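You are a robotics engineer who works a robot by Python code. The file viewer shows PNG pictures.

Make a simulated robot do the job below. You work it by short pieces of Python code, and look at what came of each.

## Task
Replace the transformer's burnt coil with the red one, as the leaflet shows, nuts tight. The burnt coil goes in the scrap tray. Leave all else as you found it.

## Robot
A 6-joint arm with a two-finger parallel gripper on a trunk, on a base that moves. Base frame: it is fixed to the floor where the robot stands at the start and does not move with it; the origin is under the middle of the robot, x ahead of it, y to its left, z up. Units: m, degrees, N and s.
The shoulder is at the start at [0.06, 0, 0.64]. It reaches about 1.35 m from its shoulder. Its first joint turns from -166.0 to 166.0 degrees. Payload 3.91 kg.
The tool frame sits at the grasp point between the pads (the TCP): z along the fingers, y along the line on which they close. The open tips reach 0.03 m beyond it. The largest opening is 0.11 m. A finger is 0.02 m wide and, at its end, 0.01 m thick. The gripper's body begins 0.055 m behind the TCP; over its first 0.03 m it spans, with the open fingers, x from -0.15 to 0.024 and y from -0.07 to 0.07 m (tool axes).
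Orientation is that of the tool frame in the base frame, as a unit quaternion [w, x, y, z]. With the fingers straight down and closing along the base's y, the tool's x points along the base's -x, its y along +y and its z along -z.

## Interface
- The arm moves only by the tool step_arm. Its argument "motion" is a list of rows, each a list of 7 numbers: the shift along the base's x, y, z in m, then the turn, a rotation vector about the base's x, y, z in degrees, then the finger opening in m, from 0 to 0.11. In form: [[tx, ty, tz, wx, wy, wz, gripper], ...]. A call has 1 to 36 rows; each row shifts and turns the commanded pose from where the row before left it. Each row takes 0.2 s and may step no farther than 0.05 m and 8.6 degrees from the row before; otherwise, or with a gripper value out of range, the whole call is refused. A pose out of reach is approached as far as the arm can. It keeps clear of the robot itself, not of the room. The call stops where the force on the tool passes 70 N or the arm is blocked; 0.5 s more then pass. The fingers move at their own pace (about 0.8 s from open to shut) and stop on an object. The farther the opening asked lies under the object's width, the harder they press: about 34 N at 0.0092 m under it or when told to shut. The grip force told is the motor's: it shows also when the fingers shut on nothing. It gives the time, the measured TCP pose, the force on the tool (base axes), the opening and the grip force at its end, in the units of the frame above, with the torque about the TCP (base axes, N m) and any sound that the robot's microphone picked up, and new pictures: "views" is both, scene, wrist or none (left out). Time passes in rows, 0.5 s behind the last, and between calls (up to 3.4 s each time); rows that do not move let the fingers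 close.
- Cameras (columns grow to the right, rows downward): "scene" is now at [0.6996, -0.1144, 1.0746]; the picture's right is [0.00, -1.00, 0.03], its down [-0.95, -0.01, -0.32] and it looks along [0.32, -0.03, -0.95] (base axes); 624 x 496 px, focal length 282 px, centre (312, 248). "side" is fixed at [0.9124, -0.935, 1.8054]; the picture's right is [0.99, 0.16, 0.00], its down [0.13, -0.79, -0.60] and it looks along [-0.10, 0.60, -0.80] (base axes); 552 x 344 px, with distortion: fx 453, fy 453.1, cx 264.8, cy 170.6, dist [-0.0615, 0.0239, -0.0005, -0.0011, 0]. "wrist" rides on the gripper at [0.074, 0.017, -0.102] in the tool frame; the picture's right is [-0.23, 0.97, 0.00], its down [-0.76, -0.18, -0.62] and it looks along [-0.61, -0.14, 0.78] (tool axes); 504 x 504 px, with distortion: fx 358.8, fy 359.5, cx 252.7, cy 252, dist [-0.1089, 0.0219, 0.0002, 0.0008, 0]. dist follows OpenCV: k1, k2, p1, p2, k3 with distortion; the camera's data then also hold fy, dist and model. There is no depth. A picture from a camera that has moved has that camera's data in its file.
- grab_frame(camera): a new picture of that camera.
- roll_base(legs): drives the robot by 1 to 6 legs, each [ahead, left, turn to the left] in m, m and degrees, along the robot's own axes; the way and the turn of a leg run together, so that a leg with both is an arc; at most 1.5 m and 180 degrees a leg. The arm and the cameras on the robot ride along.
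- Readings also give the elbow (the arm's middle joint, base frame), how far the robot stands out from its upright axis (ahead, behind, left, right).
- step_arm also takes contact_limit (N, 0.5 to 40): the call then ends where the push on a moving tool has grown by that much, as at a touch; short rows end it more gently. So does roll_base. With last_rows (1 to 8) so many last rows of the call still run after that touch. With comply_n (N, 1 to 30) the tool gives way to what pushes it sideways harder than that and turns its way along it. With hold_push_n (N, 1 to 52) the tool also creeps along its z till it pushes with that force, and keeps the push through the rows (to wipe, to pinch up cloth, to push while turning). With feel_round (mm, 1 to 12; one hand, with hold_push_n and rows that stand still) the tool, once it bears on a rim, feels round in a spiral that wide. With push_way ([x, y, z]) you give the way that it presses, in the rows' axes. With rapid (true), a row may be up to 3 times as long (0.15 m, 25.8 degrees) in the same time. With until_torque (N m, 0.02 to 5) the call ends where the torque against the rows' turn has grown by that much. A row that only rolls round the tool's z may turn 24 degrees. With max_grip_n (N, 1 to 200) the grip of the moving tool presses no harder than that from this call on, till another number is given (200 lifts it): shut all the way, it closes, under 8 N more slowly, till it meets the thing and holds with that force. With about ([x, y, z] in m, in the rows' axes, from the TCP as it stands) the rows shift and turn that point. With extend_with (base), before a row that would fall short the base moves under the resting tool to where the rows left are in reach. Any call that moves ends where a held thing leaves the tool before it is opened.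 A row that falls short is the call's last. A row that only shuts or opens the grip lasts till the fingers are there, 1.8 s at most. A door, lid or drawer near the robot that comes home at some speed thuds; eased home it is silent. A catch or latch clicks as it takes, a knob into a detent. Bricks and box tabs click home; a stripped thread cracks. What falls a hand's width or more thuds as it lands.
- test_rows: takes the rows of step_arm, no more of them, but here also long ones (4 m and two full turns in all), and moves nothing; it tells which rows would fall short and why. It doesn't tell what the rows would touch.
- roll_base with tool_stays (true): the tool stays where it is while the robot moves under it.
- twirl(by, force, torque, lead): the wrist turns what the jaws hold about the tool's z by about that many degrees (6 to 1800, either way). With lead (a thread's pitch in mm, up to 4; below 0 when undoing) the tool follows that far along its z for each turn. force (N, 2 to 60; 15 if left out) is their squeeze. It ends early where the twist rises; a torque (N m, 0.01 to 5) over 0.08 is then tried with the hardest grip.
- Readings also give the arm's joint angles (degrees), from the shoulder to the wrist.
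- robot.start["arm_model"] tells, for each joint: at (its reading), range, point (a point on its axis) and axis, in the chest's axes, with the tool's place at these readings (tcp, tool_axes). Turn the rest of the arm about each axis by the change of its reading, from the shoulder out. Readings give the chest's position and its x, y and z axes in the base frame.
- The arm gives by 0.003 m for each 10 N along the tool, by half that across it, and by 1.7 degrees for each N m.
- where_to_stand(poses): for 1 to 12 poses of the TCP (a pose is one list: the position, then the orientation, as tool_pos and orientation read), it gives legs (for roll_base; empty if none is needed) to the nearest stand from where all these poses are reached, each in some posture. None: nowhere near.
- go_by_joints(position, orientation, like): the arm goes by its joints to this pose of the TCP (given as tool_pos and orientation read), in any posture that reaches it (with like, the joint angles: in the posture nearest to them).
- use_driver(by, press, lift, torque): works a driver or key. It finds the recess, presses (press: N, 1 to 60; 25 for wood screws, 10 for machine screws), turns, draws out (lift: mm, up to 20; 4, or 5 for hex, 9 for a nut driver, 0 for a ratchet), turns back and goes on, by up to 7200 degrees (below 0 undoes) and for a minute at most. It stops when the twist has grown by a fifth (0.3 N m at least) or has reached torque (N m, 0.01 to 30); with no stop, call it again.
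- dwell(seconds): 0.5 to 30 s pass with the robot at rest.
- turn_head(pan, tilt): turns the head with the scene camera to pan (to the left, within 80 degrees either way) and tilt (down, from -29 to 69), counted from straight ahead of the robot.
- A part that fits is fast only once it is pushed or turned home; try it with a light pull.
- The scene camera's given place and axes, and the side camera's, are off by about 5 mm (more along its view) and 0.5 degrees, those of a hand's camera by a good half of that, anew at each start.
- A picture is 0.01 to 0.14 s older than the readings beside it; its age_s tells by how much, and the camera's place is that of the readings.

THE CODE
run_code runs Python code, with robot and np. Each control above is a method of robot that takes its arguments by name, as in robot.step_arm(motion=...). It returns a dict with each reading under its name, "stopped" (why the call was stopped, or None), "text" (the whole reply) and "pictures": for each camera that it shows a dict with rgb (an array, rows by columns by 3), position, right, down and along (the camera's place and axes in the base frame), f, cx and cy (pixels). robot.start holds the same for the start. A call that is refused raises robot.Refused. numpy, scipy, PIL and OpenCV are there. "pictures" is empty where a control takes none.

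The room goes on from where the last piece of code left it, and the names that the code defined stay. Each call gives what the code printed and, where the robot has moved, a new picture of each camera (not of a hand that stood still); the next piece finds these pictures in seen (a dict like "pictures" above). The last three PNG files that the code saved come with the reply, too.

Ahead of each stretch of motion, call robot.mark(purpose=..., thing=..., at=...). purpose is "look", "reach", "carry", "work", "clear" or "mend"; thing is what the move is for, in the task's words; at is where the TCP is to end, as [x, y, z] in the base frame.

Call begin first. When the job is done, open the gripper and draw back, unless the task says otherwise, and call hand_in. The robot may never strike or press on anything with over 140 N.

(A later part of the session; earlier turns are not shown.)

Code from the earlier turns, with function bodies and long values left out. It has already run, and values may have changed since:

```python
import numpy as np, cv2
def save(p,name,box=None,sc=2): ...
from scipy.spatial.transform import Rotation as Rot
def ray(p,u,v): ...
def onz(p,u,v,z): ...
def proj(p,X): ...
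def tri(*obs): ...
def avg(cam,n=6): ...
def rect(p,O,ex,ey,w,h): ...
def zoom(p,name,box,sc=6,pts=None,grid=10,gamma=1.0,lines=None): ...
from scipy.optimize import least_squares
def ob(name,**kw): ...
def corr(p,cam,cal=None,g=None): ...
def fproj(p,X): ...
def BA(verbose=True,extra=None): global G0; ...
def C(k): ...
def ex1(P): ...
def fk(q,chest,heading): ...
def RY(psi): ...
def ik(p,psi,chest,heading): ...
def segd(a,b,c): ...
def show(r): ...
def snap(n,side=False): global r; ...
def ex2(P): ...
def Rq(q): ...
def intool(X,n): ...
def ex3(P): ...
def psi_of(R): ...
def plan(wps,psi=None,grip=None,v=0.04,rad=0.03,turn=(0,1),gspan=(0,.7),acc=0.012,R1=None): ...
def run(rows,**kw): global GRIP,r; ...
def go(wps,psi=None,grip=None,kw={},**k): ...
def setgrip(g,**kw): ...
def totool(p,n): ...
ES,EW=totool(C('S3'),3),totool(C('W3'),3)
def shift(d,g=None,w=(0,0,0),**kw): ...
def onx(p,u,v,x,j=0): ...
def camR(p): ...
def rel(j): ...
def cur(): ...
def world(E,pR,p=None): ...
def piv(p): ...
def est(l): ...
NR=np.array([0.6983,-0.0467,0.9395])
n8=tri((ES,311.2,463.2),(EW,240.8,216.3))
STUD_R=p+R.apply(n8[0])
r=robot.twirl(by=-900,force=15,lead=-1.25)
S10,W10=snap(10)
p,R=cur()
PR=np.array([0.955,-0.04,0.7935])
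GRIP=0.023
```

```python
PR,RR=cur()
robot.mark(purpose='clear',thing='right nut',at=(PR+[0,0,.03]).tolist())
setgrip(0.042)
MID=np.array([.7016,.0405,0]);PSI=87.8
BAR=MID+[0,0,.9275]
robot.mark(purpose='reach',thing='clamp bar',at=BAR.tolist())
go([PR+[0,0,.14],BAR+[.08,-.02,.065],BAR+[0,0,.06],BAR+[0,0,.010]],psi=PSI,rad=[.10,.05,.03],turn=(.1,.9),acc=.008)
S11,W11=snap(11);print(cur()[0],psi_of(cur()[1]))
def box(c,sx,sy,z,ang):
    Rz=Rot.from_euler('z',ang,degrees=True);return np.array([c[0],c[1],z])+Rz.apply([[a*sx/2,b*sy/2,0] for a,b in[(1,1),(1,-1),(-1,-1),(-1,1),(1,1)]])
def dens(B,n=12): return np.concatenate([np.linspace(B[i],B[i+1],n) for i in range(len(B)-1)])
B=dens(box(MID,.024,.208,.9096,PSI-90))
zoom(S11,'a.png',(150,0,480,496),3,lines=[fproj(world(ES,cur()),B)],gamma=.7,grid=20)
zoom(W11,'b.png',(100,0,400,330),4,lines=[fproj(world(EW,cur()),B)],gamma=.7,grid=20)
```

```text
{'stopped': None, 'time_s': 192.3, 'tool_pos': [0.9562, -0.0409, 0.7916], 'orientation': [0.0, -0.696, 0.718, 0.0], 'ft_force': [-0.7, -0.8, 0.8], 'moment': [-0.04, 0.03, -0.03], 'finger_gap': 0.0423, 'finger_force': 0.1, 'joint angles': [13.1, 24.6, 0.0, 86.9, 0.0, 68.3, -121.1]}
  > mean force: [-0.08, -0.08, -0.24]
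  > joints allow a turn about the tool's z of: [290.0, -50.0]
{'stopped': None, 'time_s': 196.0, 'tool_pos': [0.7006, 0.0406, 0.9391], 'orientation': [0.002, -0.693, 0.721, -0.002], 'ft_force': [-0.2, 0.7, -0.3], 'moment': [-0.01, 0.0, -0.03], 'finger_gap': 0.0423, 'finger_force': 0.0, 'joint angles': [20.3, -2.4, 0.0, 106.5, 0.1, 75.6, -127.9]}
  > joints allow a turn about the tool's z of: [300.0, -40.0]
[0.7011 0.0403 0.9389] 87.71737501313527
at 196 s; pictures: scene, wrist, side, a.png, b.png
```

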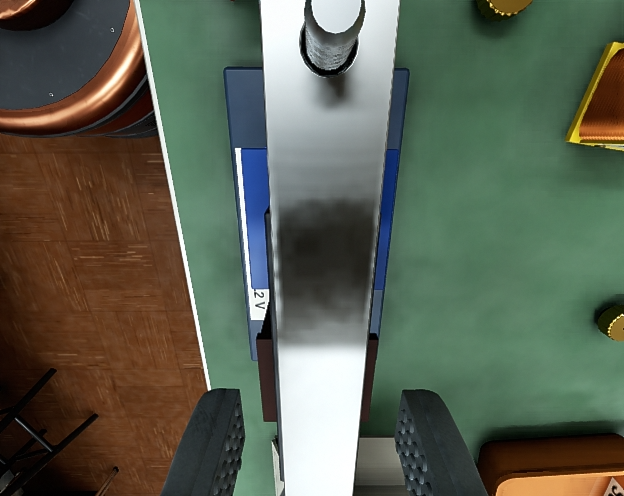

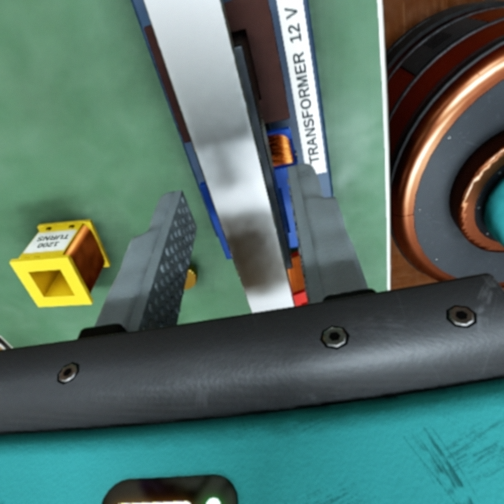

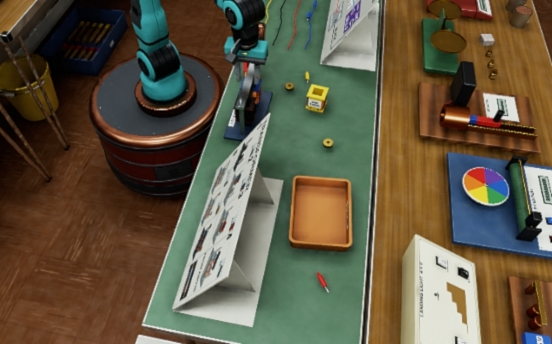

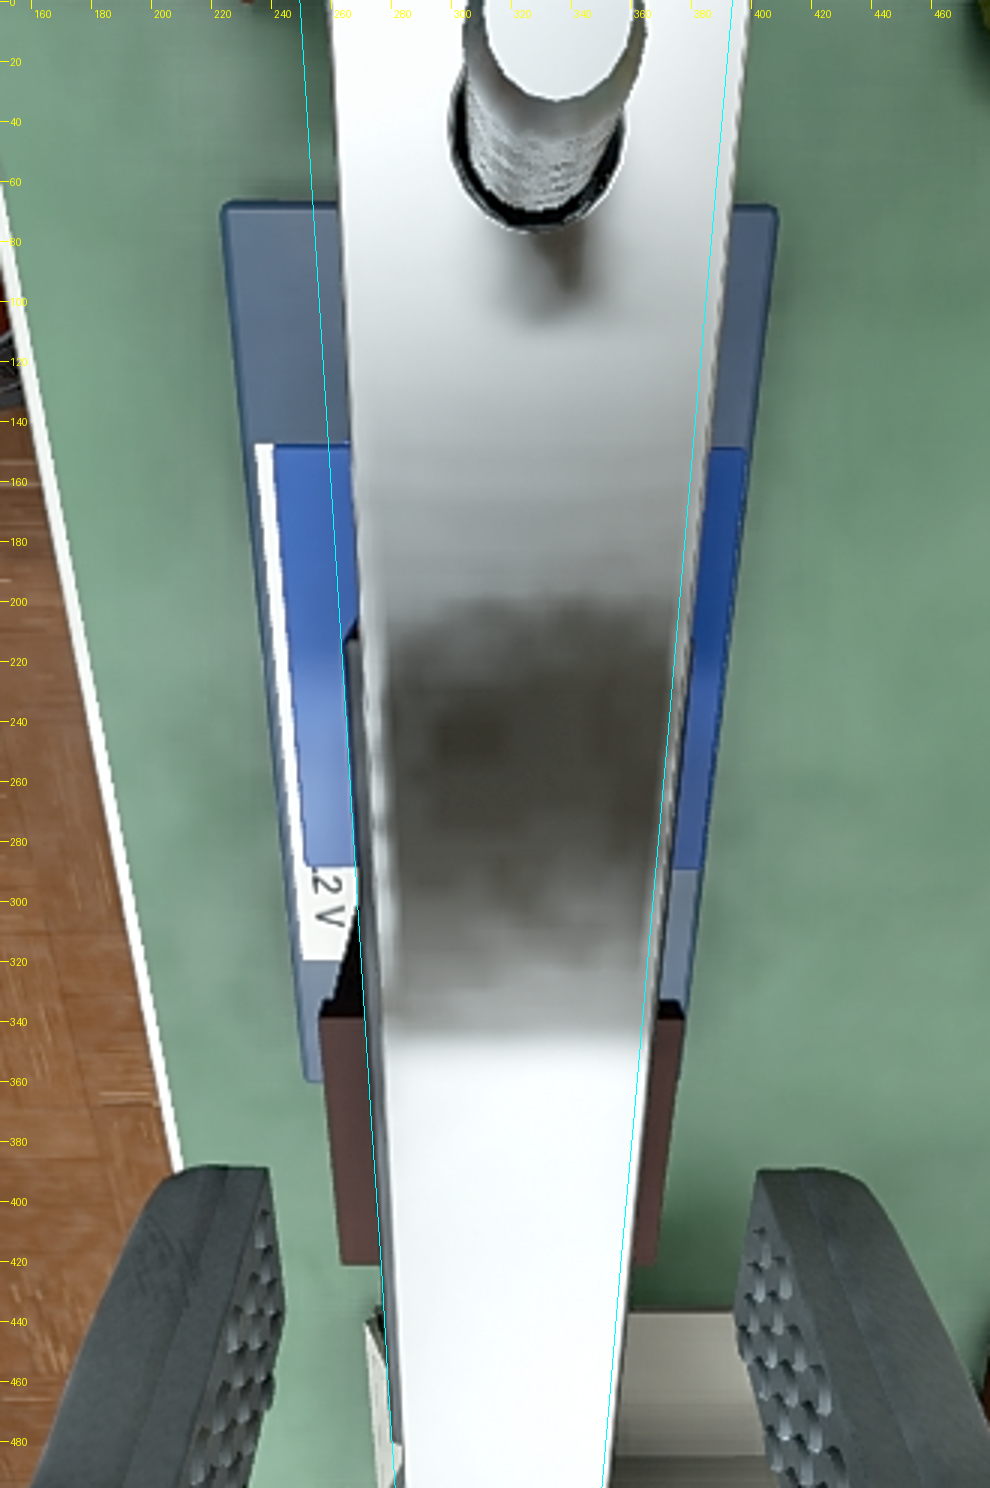

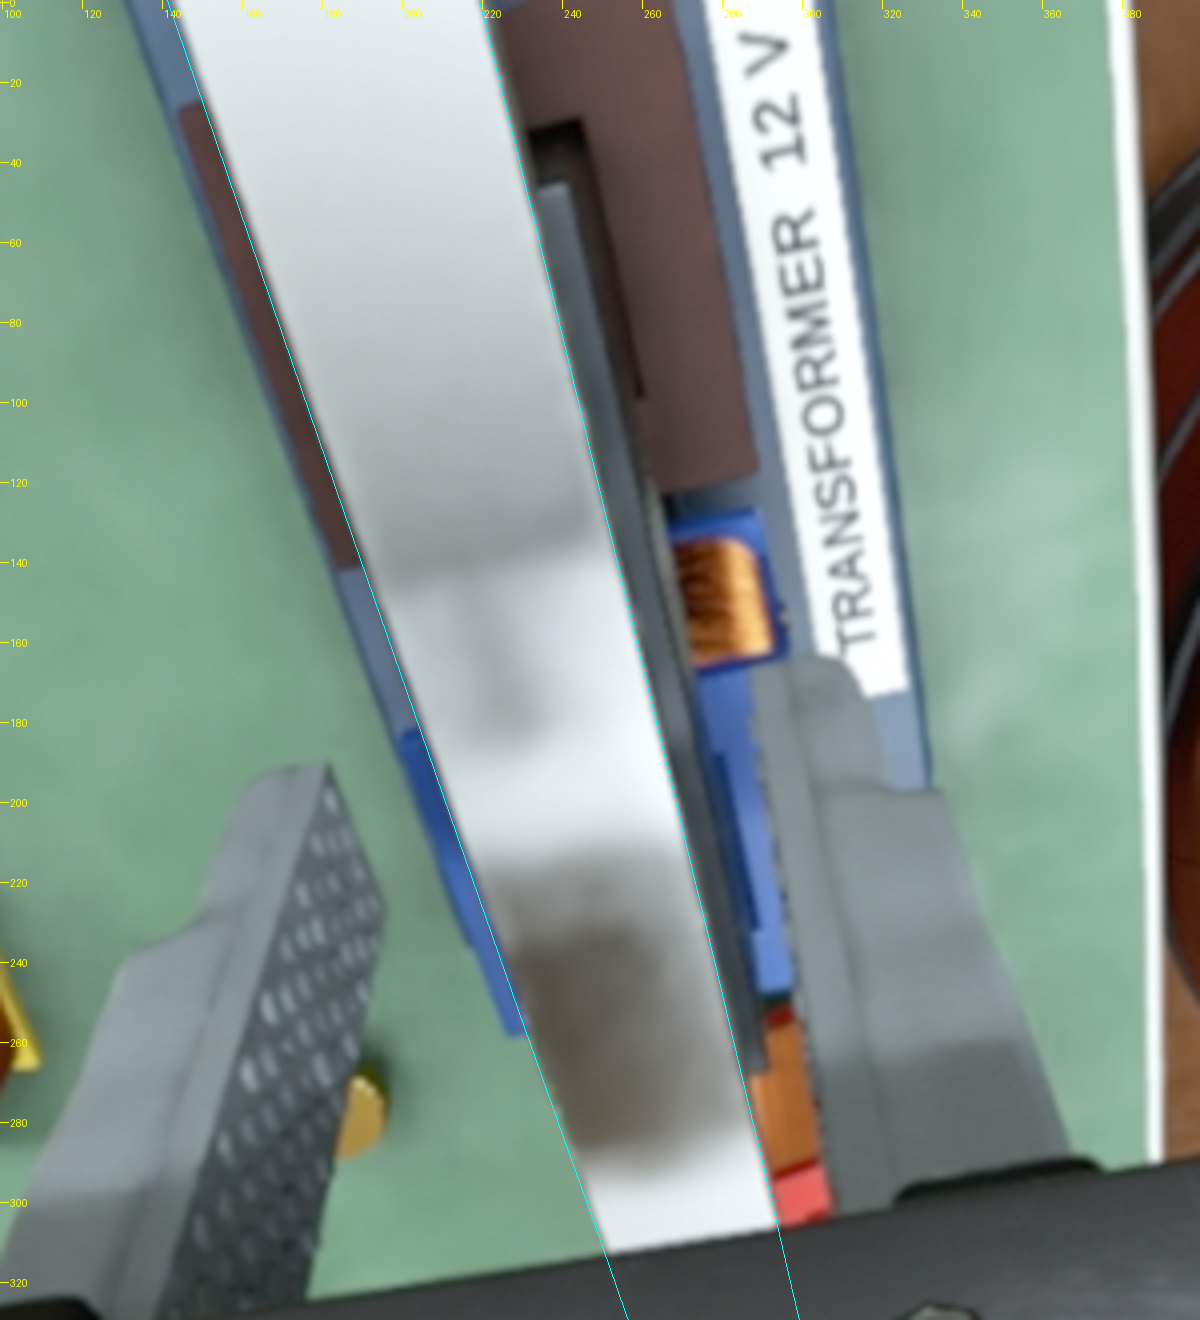

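```python
dat=[(70,321,387.5),(88,320.4,389),(104,319.9,390.3),(120,318.7,390.8),(-20,316,383.7),(-25,315.3,384.2)]
def ESp(psi,d=None):
    d=DS if d is None else d
    q=dict(ES);q['position']=ES['position']+RY(psi).inv().apply([d[0],d[1],0])-RY(-19.8).inv().apply([d[0],d[1],0]);return q
so=least_squares(lambda d:np.concatenate([fproj(ESp(a,d),[-.0096,0,.0262])-[u,v] for a,u,v in dat]),[0,0.],x_scale=.001);DS=so.x;print(DS,so.fun)
def cams(pR=None):
    pR=pR or cur();return world(ESp(psi_of(pR[1])),pR),world(EW,pR)
p,R=cur()
d=BAR-p
run([list(d/2)+[0,0,0,.038],list(d/2)+[0,0,0,.035]])
print(cur()[0])
setgrip(0.015)
S12,W12=snap(12);print(cur()[0],psi_of(cur()[1]))
cs,cw=cams()
zoom(S12,'a.png',(150,0,480,496),3,lines=[fproj(cs,B)],gamma=.7,grid=20)
zoom(W12,'b.png',(100,0,400,330),4,lines=[fproj(cw,B)],gamma=.7,grid=20)
```

```text
[-0.0013  0.0006] [-0.0519  0.3283  0.1695  0.0477 -0.0775 -0.2889  0.0499 -0.0155 -0.0952
 -0.1416  0.1308 -0.6478]
{'stopped': None, 'time_s': 196.8, 'tool_pos': [0.7027, 0.0398, 0.9273], 'orientation': [0.002, -0.693, 0.721, -0.001], 'ft_force': [0.5, 0.6, 0.1], 'moment': [-0.01, 0.0, 0.01], 'finger_gap': 0.0354, 'finger_force': 0.1, 'joint angles': [20.2, -2.1, 0.0, 107.4, 0.1, 74.5, -127.8]}
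  > joints allow a turn about the tool's z of: [300.0, -40.0]
[0.7023 0.0404 0.927 ]
{'stopped': None, 'time_s': 197.4, 'tool_pos': [0.7025, 0.0398, 0.9273], 'orientation': [0.002, -0.693, 0.721, -0.001], 'ft_force': [0.9, -0.9, 1.2], 'moment': [-0.04, -0.04, -0.01], 'finger_gap': 0.0233, 'finger_force': 27.8, 'joint angles': [20.2, -2.1, 0.0, 107.5, 0.1, 74.5, -127.8]}
  > mean force: [0.18, -0.14, 0.53]
  > joints allow a turn about the tool's z of: [300.0, -40.0]
[0.7021 0.0403 0.927 ] 87.76379106437948
at 197 s; pictures: scene, wrist, side, a.png, b.png
```

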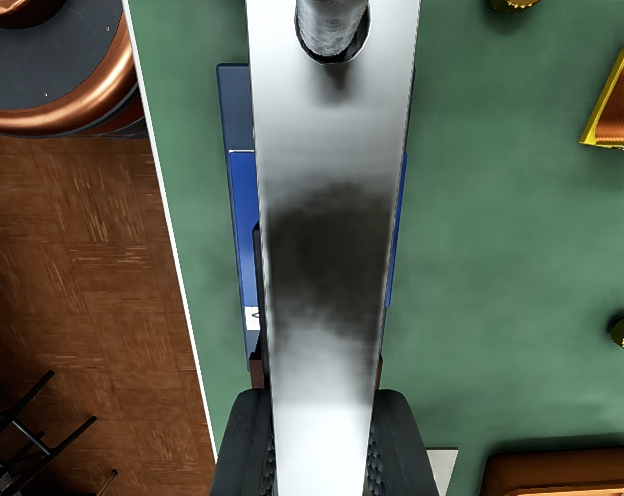

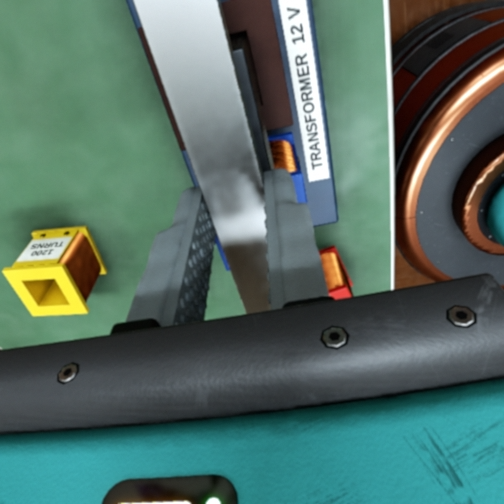

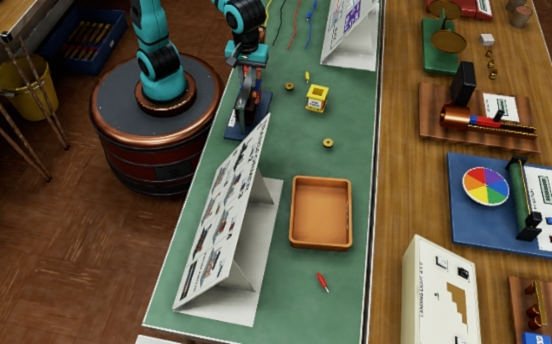

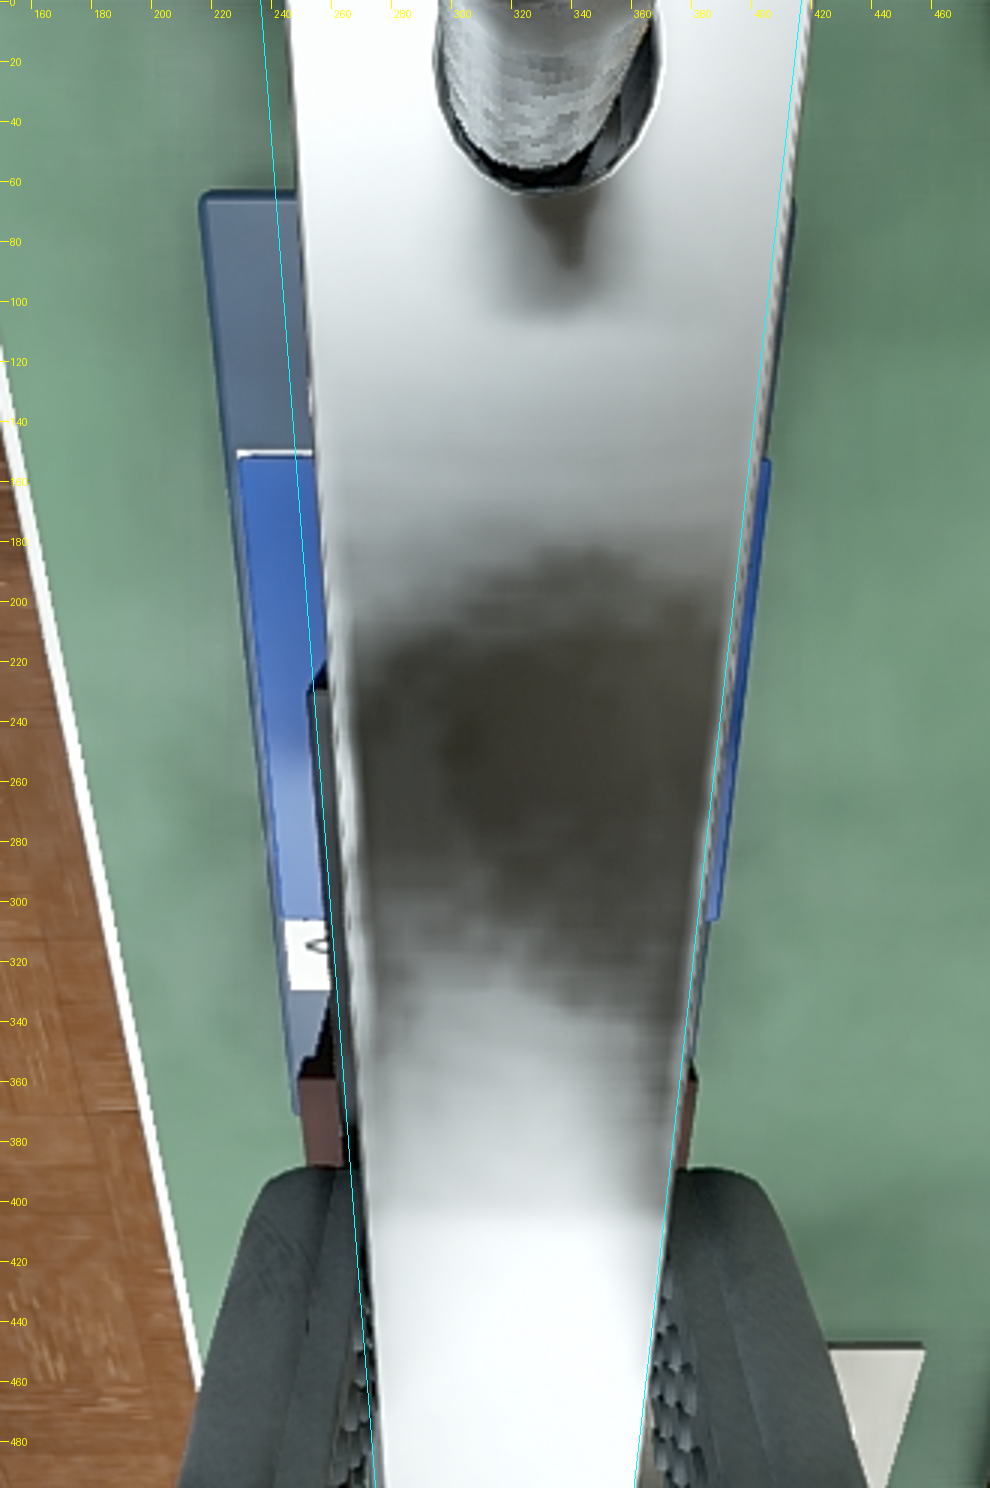

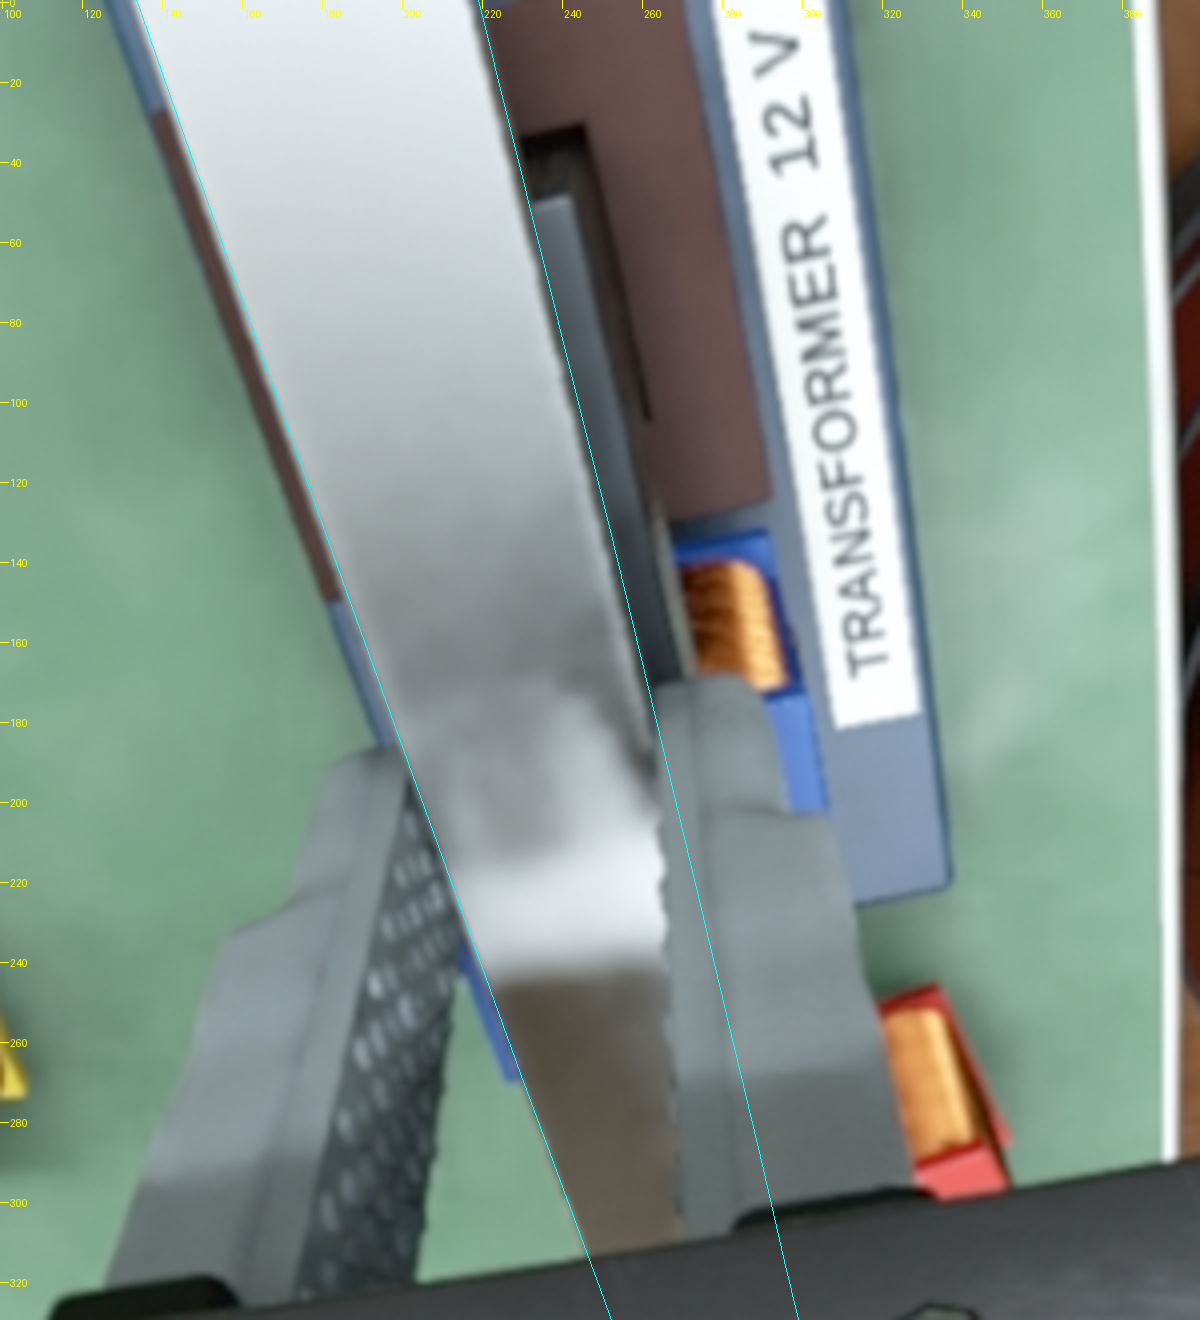

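```python
BARG=cur()
PB=np.array([0.89,-0.03,0.927-(.8996-.7645)])
robot.mark(purpose='carry',thing='clamp bar',at=PB.tolist())
run([[-.0003,0,.003,0,0,0,GRIP]]+[[0,0,.0045,0,0,0,GRIP]]*6,contact_limit=12)
S13,W13=snap(13);BARUP=cur();print(cur()[0],psi_of(cur()[1]))
zoom(S13,'a.png',(230,0,430,130),6,gamma=.7)
```

```text
{'stopped': None, 'time_s': 199.3, 'tool_pos': [0.7021, 0.0412, 0.9578], 'orientation': [0.002, -0.693, 0.721, -0.001], 'ft_force': [-0.2, 0.0, -1.3], 'moment': [0.03, -0.02, 0.02], 'finger_gap': 0.0233, 'finger_force': 28.0, 'joint angles': [20.1, -2.6, 0.0, 104.8, 0.2, 77.7, -127.7]}
  > joints allow a turn about the tool's z of: [300.0, -40.0]
[0.7021 0.0414 0.9571] 87.75852854951535
at 199 s; pictures: scene, wrist, side, a.png
```

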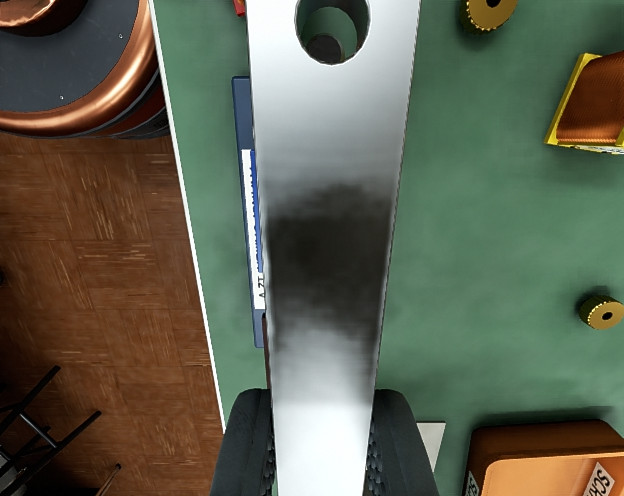

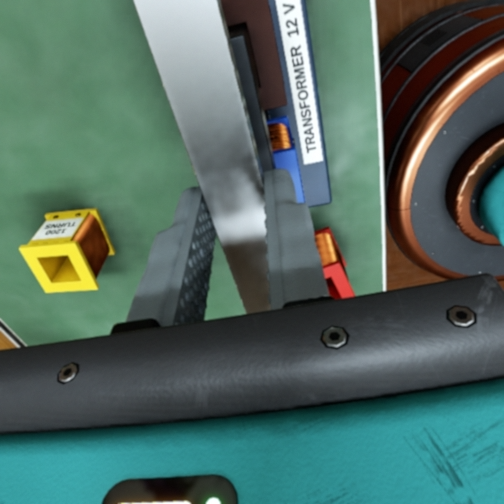

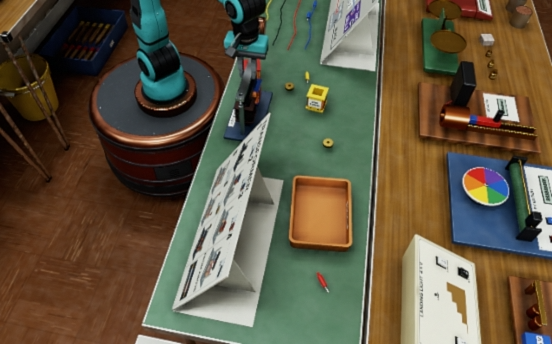

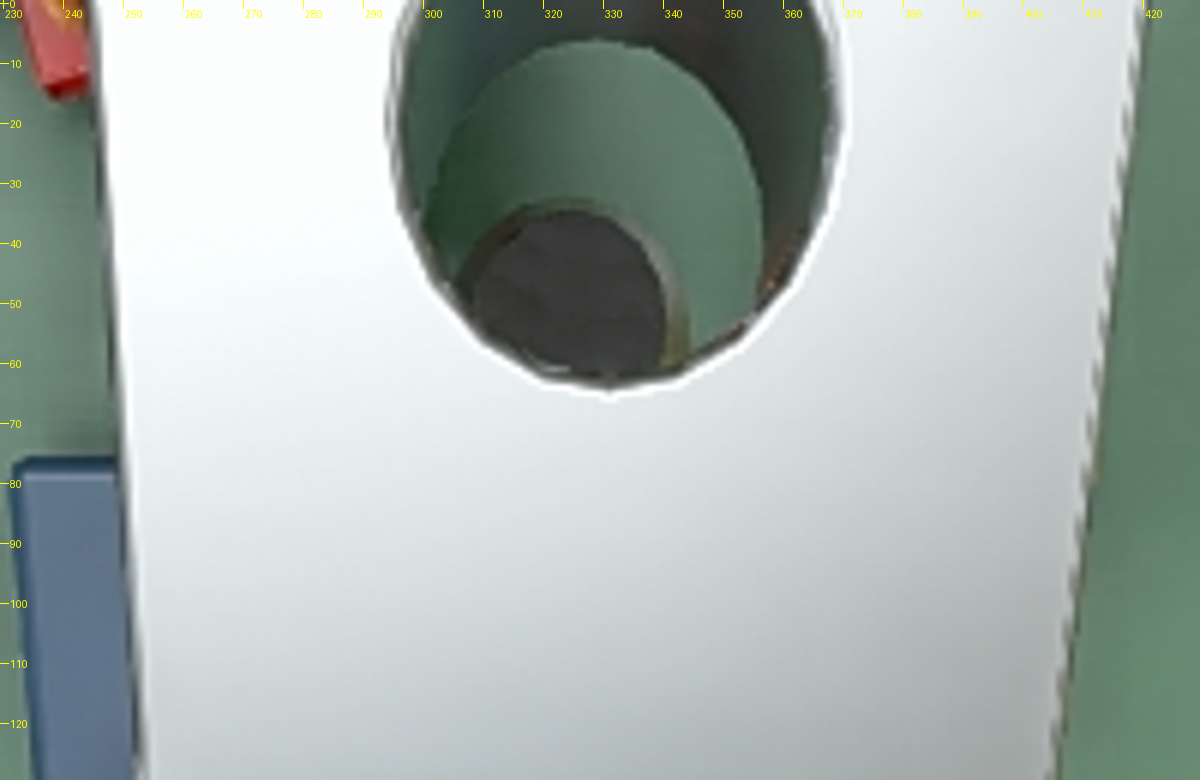

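```python
p,R=cur()
go([p+[0,0,.02],[PB[0]-.005,PB[1],p[2]+.005],PB+[0,0,.04],PB+[0,0,.005]],rad=[.012,.07,.015],acc=.008)
run([[0,0,-.002,0,0,0,GRIP]]*6,contact_limit=3)
print(cur()[0])
```

```text
{'stopped': None, 'time_s': 202.6, 'tool_pos': [0.8906, -0.0316, 0.7975], 'orientation': [0.002, -0.693, 0.721, -0.001], 'ft_force': [-0.6, 0.1, -1.9], 'moment': [0.01, -0.05, 0.0], 'finger_gap': 0.0233, 'finger_force': 27.5, 'joint angles': [15.2, 19.0, 0.0, 94.9, 0.2, 65.9, -122.9]}
  > joints allow a turn about the tool's z of: [290.0, -50.0]
{'stopped': "stopped in row 5: the force on the tool changed by as much as was asked; the commanded pose now lies on the row's line, as far along as the tool got", 'time_s': 204.2, 'tool_pos': [0.8885, -0.0305, 0.7896], 'orientation': [0.0, -0.692, 0.722, 0.0], 'ft_force': [-0.4, 0.2, -0.9], 'moment': [0.02, -0.01, 0.02], 'finger_gap': 0.0233, 'finger_force': 27.3, 'joint angles': [15.2, 19.2, 0.0, 95.3, 0.1, 65.2, -122.8]}
  > joints allow a turn about the tool's z of: [290.0, -50.0]
  > stopped in row 5: the force on the tool changed by as much as was asked; the commanded pose now lies on the row's line, as far along as the tool got
[ 0.8888 -0.0305  0.7901]
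at 204 s; pictures: scene, wrist, side
```

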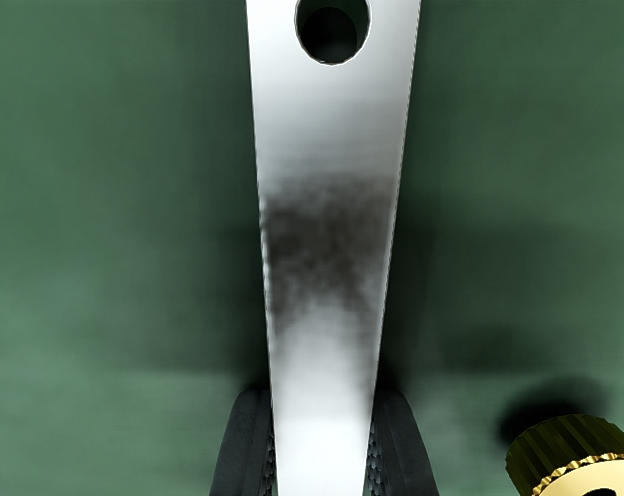

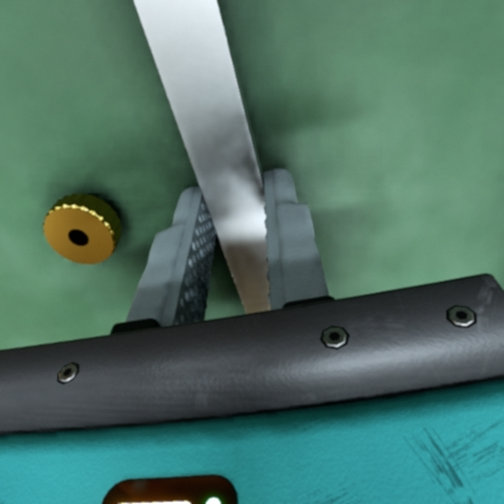

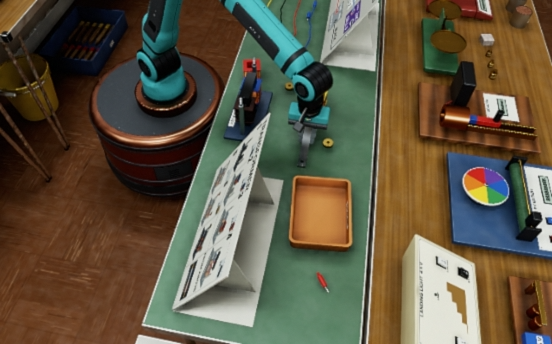

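```python
PB,RB=cur()
robot.mark(purpose='clear',thing='clamp bar',at=(PB+[0,0,.03]).tolist())
setgrip(0.038)
YK=MID+[0,0,.910]
robot.mark(purpose='reach',thing='yoke',at=YK.tolist())
go([PB+[0,0,.15],YK+[.06,-.02,.075],YK+[0,0,.07],YK+[0,0,.025]],psi=PSI,grip=.044,gspan=(.2,.7),rad=[.09,.04,.03],turn=(.1,.9),acc=.008)
S14,W14=snap(14);print(cur()[0],psi_of(cur()[1]))
cs,cw=cams()
B=dens(box(MID,.028,.109,.8996,PSI-90))
zoom(S14,'a.png',(150,0,480,496),3,lines=[fproj(cs,B)],gamma=.6,grid=20)
zoom(W14,'b.png',(100,0,400,330),4,lines=[fproj(cw,B)],gamma=.6,grid=20)
```

```text
{'stopped': None, 'time_s': 204.9, 'tool_pos': [0.8888, -0.0304, 0.7898], 'orientation': [0.0, -0.692, 0.722, 0.001], 'ft_force': [-1.3, 0.1, 1.1], 'moment': [-0.02, -0.01, -0.02], 'finger_gap': 0.0384, 'finger_force': 0.1, 'joint angles': [15.2, 19.2, 0.0, 95.3, 0.2, 65.3, -122.8]}
  > mean force: [0.14, -0.18, -0.18]
  > joints allow a turn about the tool's z of: [290.0, -50.0]
{'stopped': None, 'time_s': 208.3, 'tool_pos': [0.7032, 0.0399, 0.9348], 'orientation': [-0.002, -0.692, 0.722, -0.003], 'ft_force': [0.2, 0.5, -0.6], 'moment': [-0.04, 0.02, 0.03], 'finger_gap': 0.0443, 'finger_force': 0.1, 'joint angles': [20.0, -2.3, 0.0, 106.8, -0.1, 75.1, -127.6]}
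  > joints allow a turn about the tool's z of: [300.0, -40.0]
[0.703  0.0406 0.9347] 87.61350873204388
at 208 s; pictures: scene, wrist, side, a.png, b.png
```

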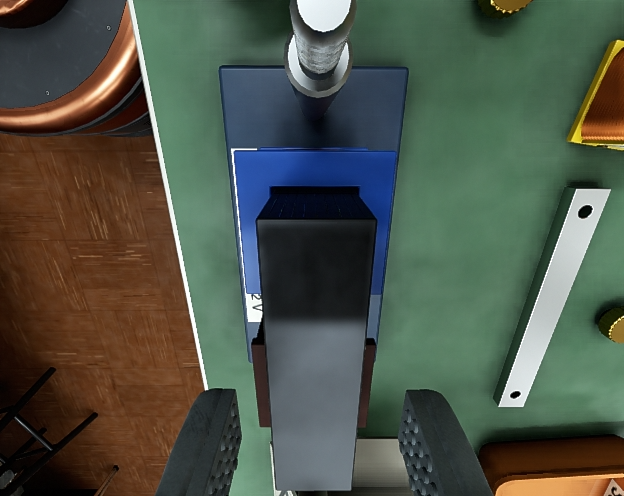

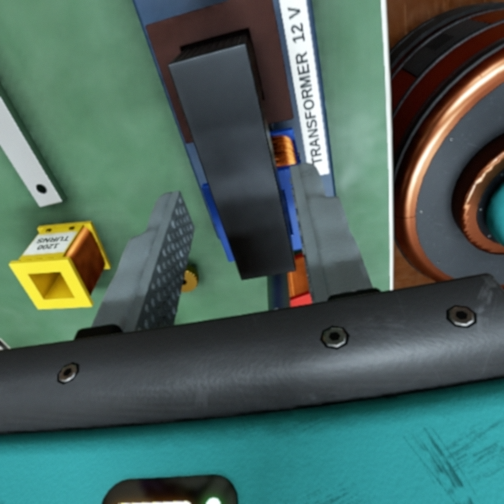

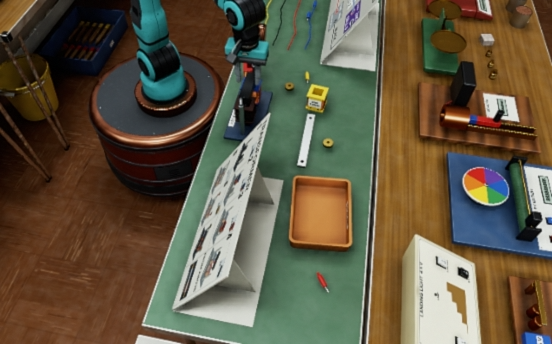

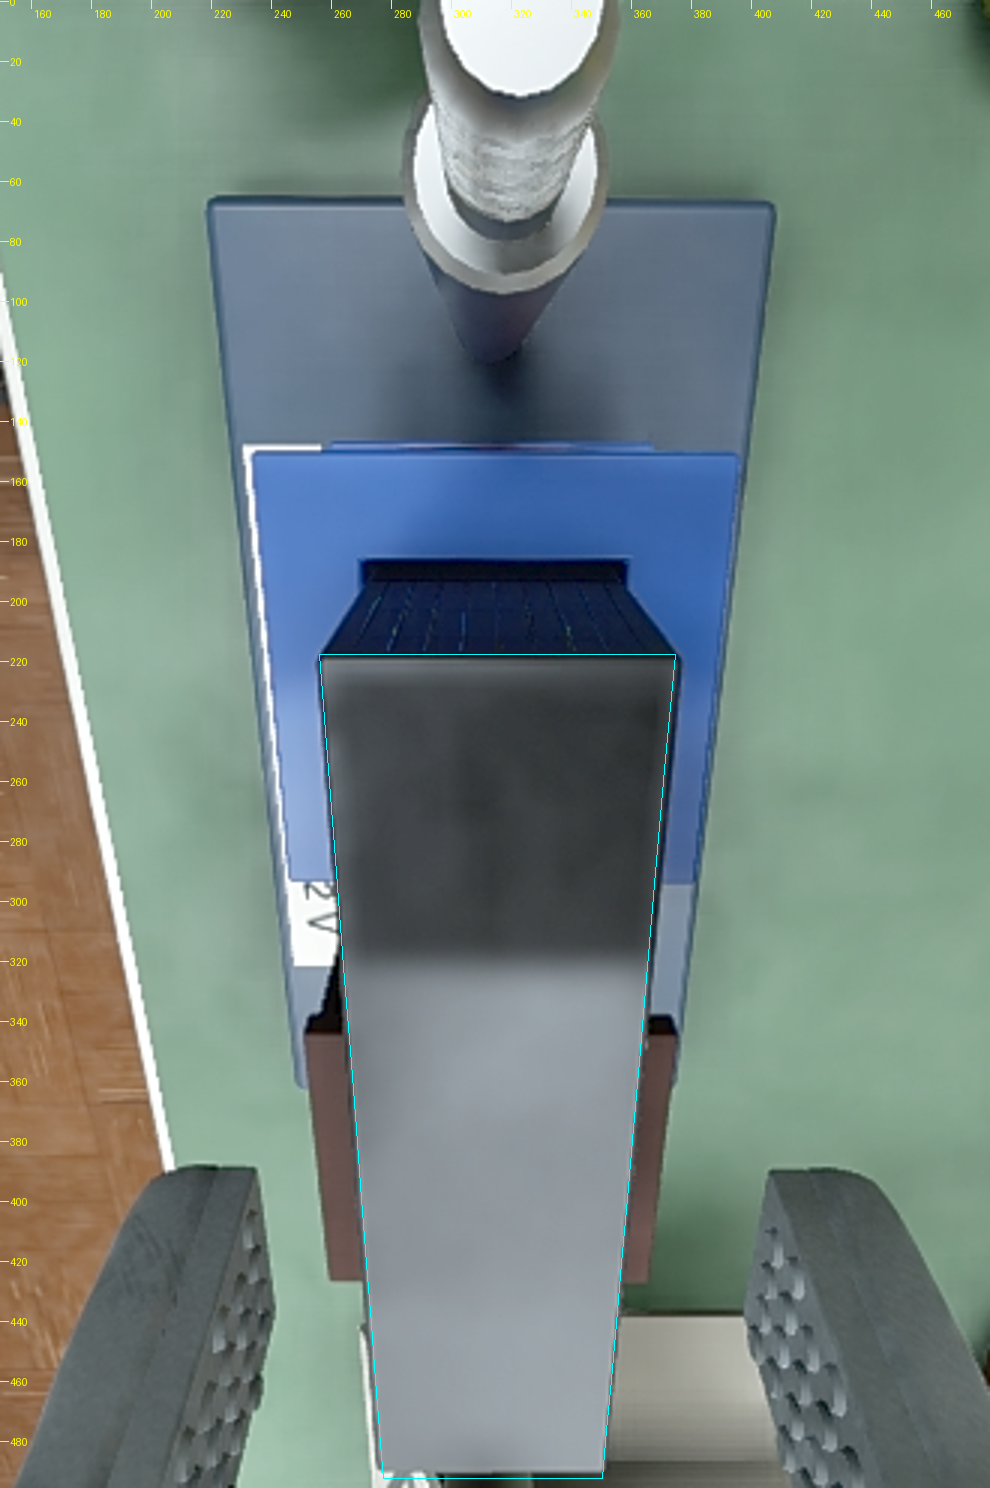

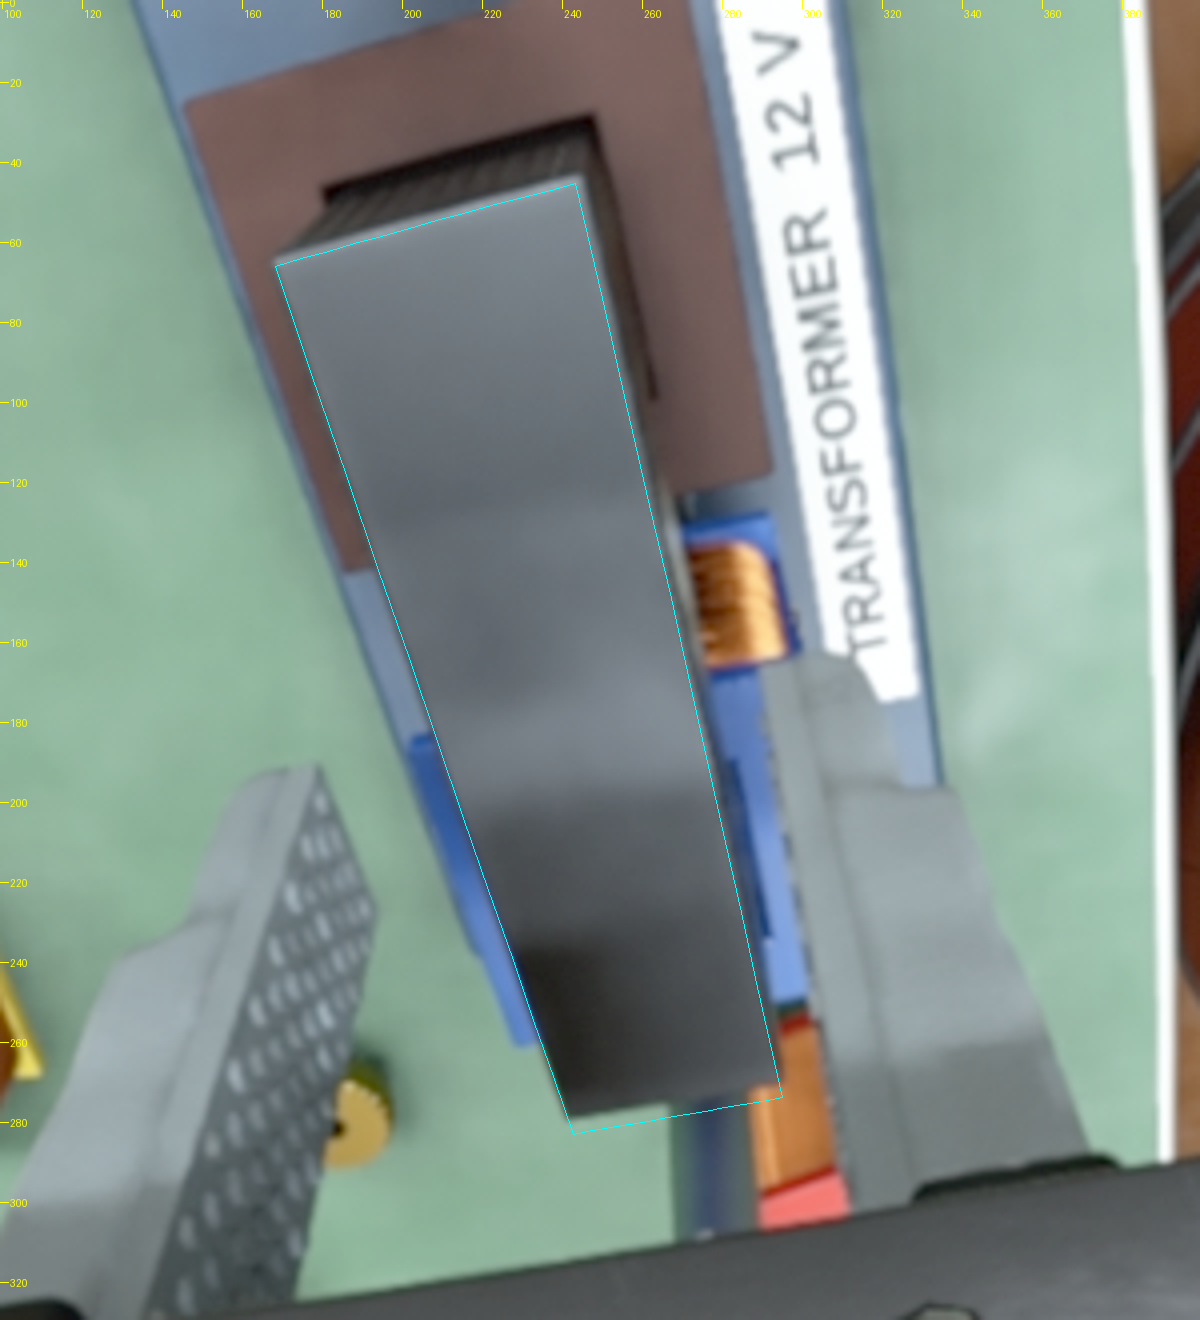

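```python
p,R=cur();d=YK-p
run([list(d/5)+[0,0,0,g] for g in(.044,.044,.044,.04,.04)],contact_limit=6)
assert r['stopped'] is None
setgrip(0.015)
S15,W15=snap(15);YKG=cur();print(cur()[0],psi_of(cur()[1]))
PY=np.array([0.825,-0.02,0.910-(.8716-.7635)])
robot.mark(purpose='carry',thing='yoke',at=PY.tolist())
go([YKG[0]+[0,0,.03]],acc=.005)
S16,W16=snap(16);print(cur()[0],psi_of(cur()[1]))
save(np.hstack([S15['rgb'],S16['rgb']]),'a.png',sc=1.4)
```

```text
{'stopped': None, 'time_s': 209.8, 'tool_pos': [0.7023, 0.0406, 0.9111], 'orientation': [-0.002, -0.692, 0.722, -0.002], 'ft_force': [0.8, -0.3, 0.0], 'moment': [0.02, 0.04, 0.01], 'finger_gap': 0.0404, 'finger_force': 0.0, 'joint angles': [20.1, -1.9, 0.0, 108.9, -0.1, 72.7, -127.6]}
  > joints allow a turn about the tool's z of: [300.0, -40.0]
{'stopped': None, 'time_s': 210.4, 'tool_pos': [0.702, 0.0407, 0.911], 'orientation': [-0.002, -0.692, 0.722, -0.002], 'ft_force': [-0.2, -1.6, 0.7], 'moment': [-0.08, -0.11, 0.03], 'finger_gap': 0.0299, 'finger_force': 33.7, 'joint angles': [20.1, -1.9, 0.0, 108.9, -0.1, 72.6, -127.7]}
  > mean force: [-0.45, -0.14, 0.52]
  > joints allow a turn about the tool's z of: [300.0, -40.0]
[0.7017 0.0411 0.9111] 87.56373216082139
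{'stopped': None, 'time_s': 211.8, 'tool_pos': [0.7008, 0.0404, 0.9412], 'orientation': [-0.001, -0.693, 0.721, -0.001], 'ft_force': [-0.2, -0.1, -8.1], 'moment': [0.01, -0.03, 0.01], 'finger_gap': 0.0299, 'finger_force': 33.9, 'joint angles': [20.1, -2.5, 0.0, 106.3, -0.1, 76.0, -127.7]}
  > joints allow a turn about the tool's z of: [300.0, -40.0]
[0.701  0.0409 0.9413] 87.69196887908149
at 212 s; pictures: scene, wrist, side, a.png
```

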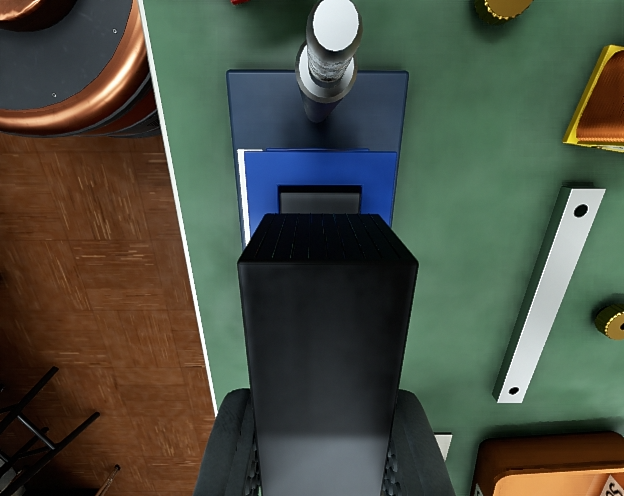

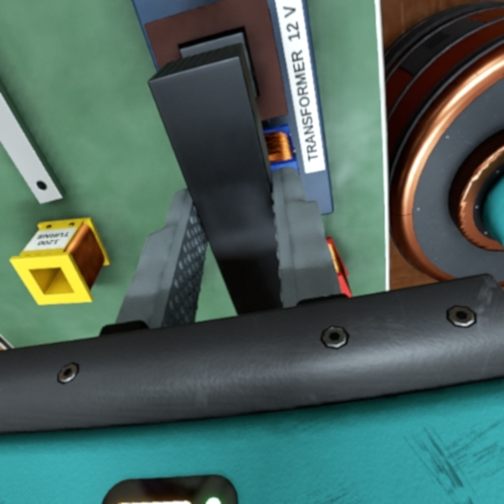

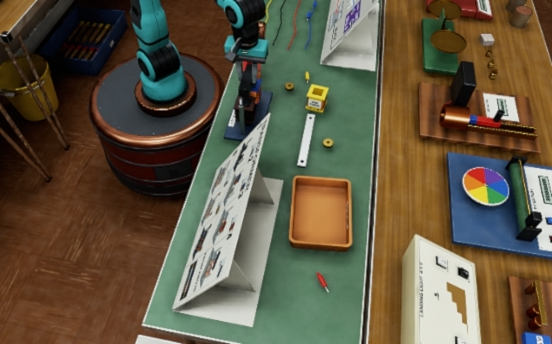

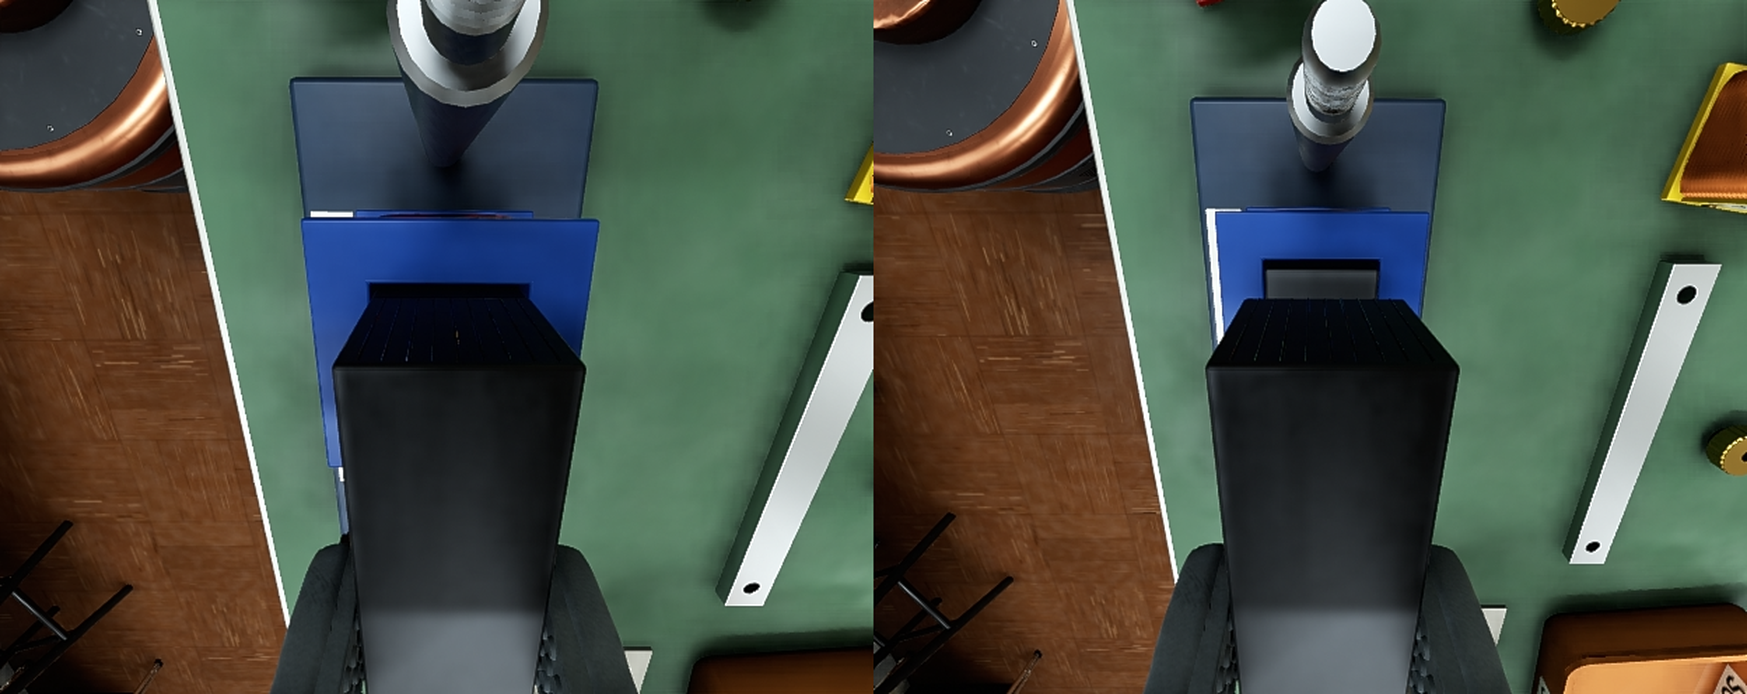

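```python
E=ESp(88);a=onx(E,265,214,.015,1);b=onx(E,379,214,-.015,1);print('yoke bottom',a,b)
p,R=cur();PY[2]=.806
go([p+[.05,-.005,.012],[PY[0],PY[1],p[2]],PY+[0,0,.008]],rad=[.04,.06],acc=.006,v=.035)
run([[0,0,-.002,0,0,0,GRIP]]*8,contact_limit=7)
print(cur()[0])
```

```text
yoke bottom [-0.0531  0.015   0.0432] [-0.0536 -0.015   0.042 ]
{'stopped': None, 'time_s': 215.1, 'tool_pos': [0.8254, -0.0208, 0.8143], 'orientation': [-0.001, -0.693, 0.721, -0.001], 'ft_force': [0.6, -0.9, -8.7], 'moment': [-0.02, 0.0, 0.0], 'finger_gap': 0.0299, 'finger_force': 34.1, 'joint angles': [17.4, 13.1, 0.0, 101.3, -0.1, 65.2, -125.0]}
  > joints allow a turn about the tool's z of: [290.0, -40.0]
{'stopped': "stopped in row 7: the force on the tool changed by as much as was asked; the commanded pose now lies on the row's line, as far along as the tool got", 'time_s': 216.9, 'tool_pos': [0.8248, -0.0196, 0.8054], 'orientation': [-0.001, -0.693, 0.721, -0.001], 'ft_force': [-0.4, 0.3, -6.2], 'moment': [-0.05, -0.03, -0.01], 'finger_gap': 0.0299, 'finger_force': 33.9, 'joint angles': [17.5, 13.4, 0.0, 101.9, -0.1, 64.4, -125.0]}
  > joints allow a turn about the tool's z of: [290.0, -40.0]
  > stopped in row 7: the force on the tool changed by as much as was asked; the commanded pose now lies on the row's line, as far along as the tool got
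[ 0.825  -0.0198  0.8049]
at 217 s; pictures: scene, wrist, side
```

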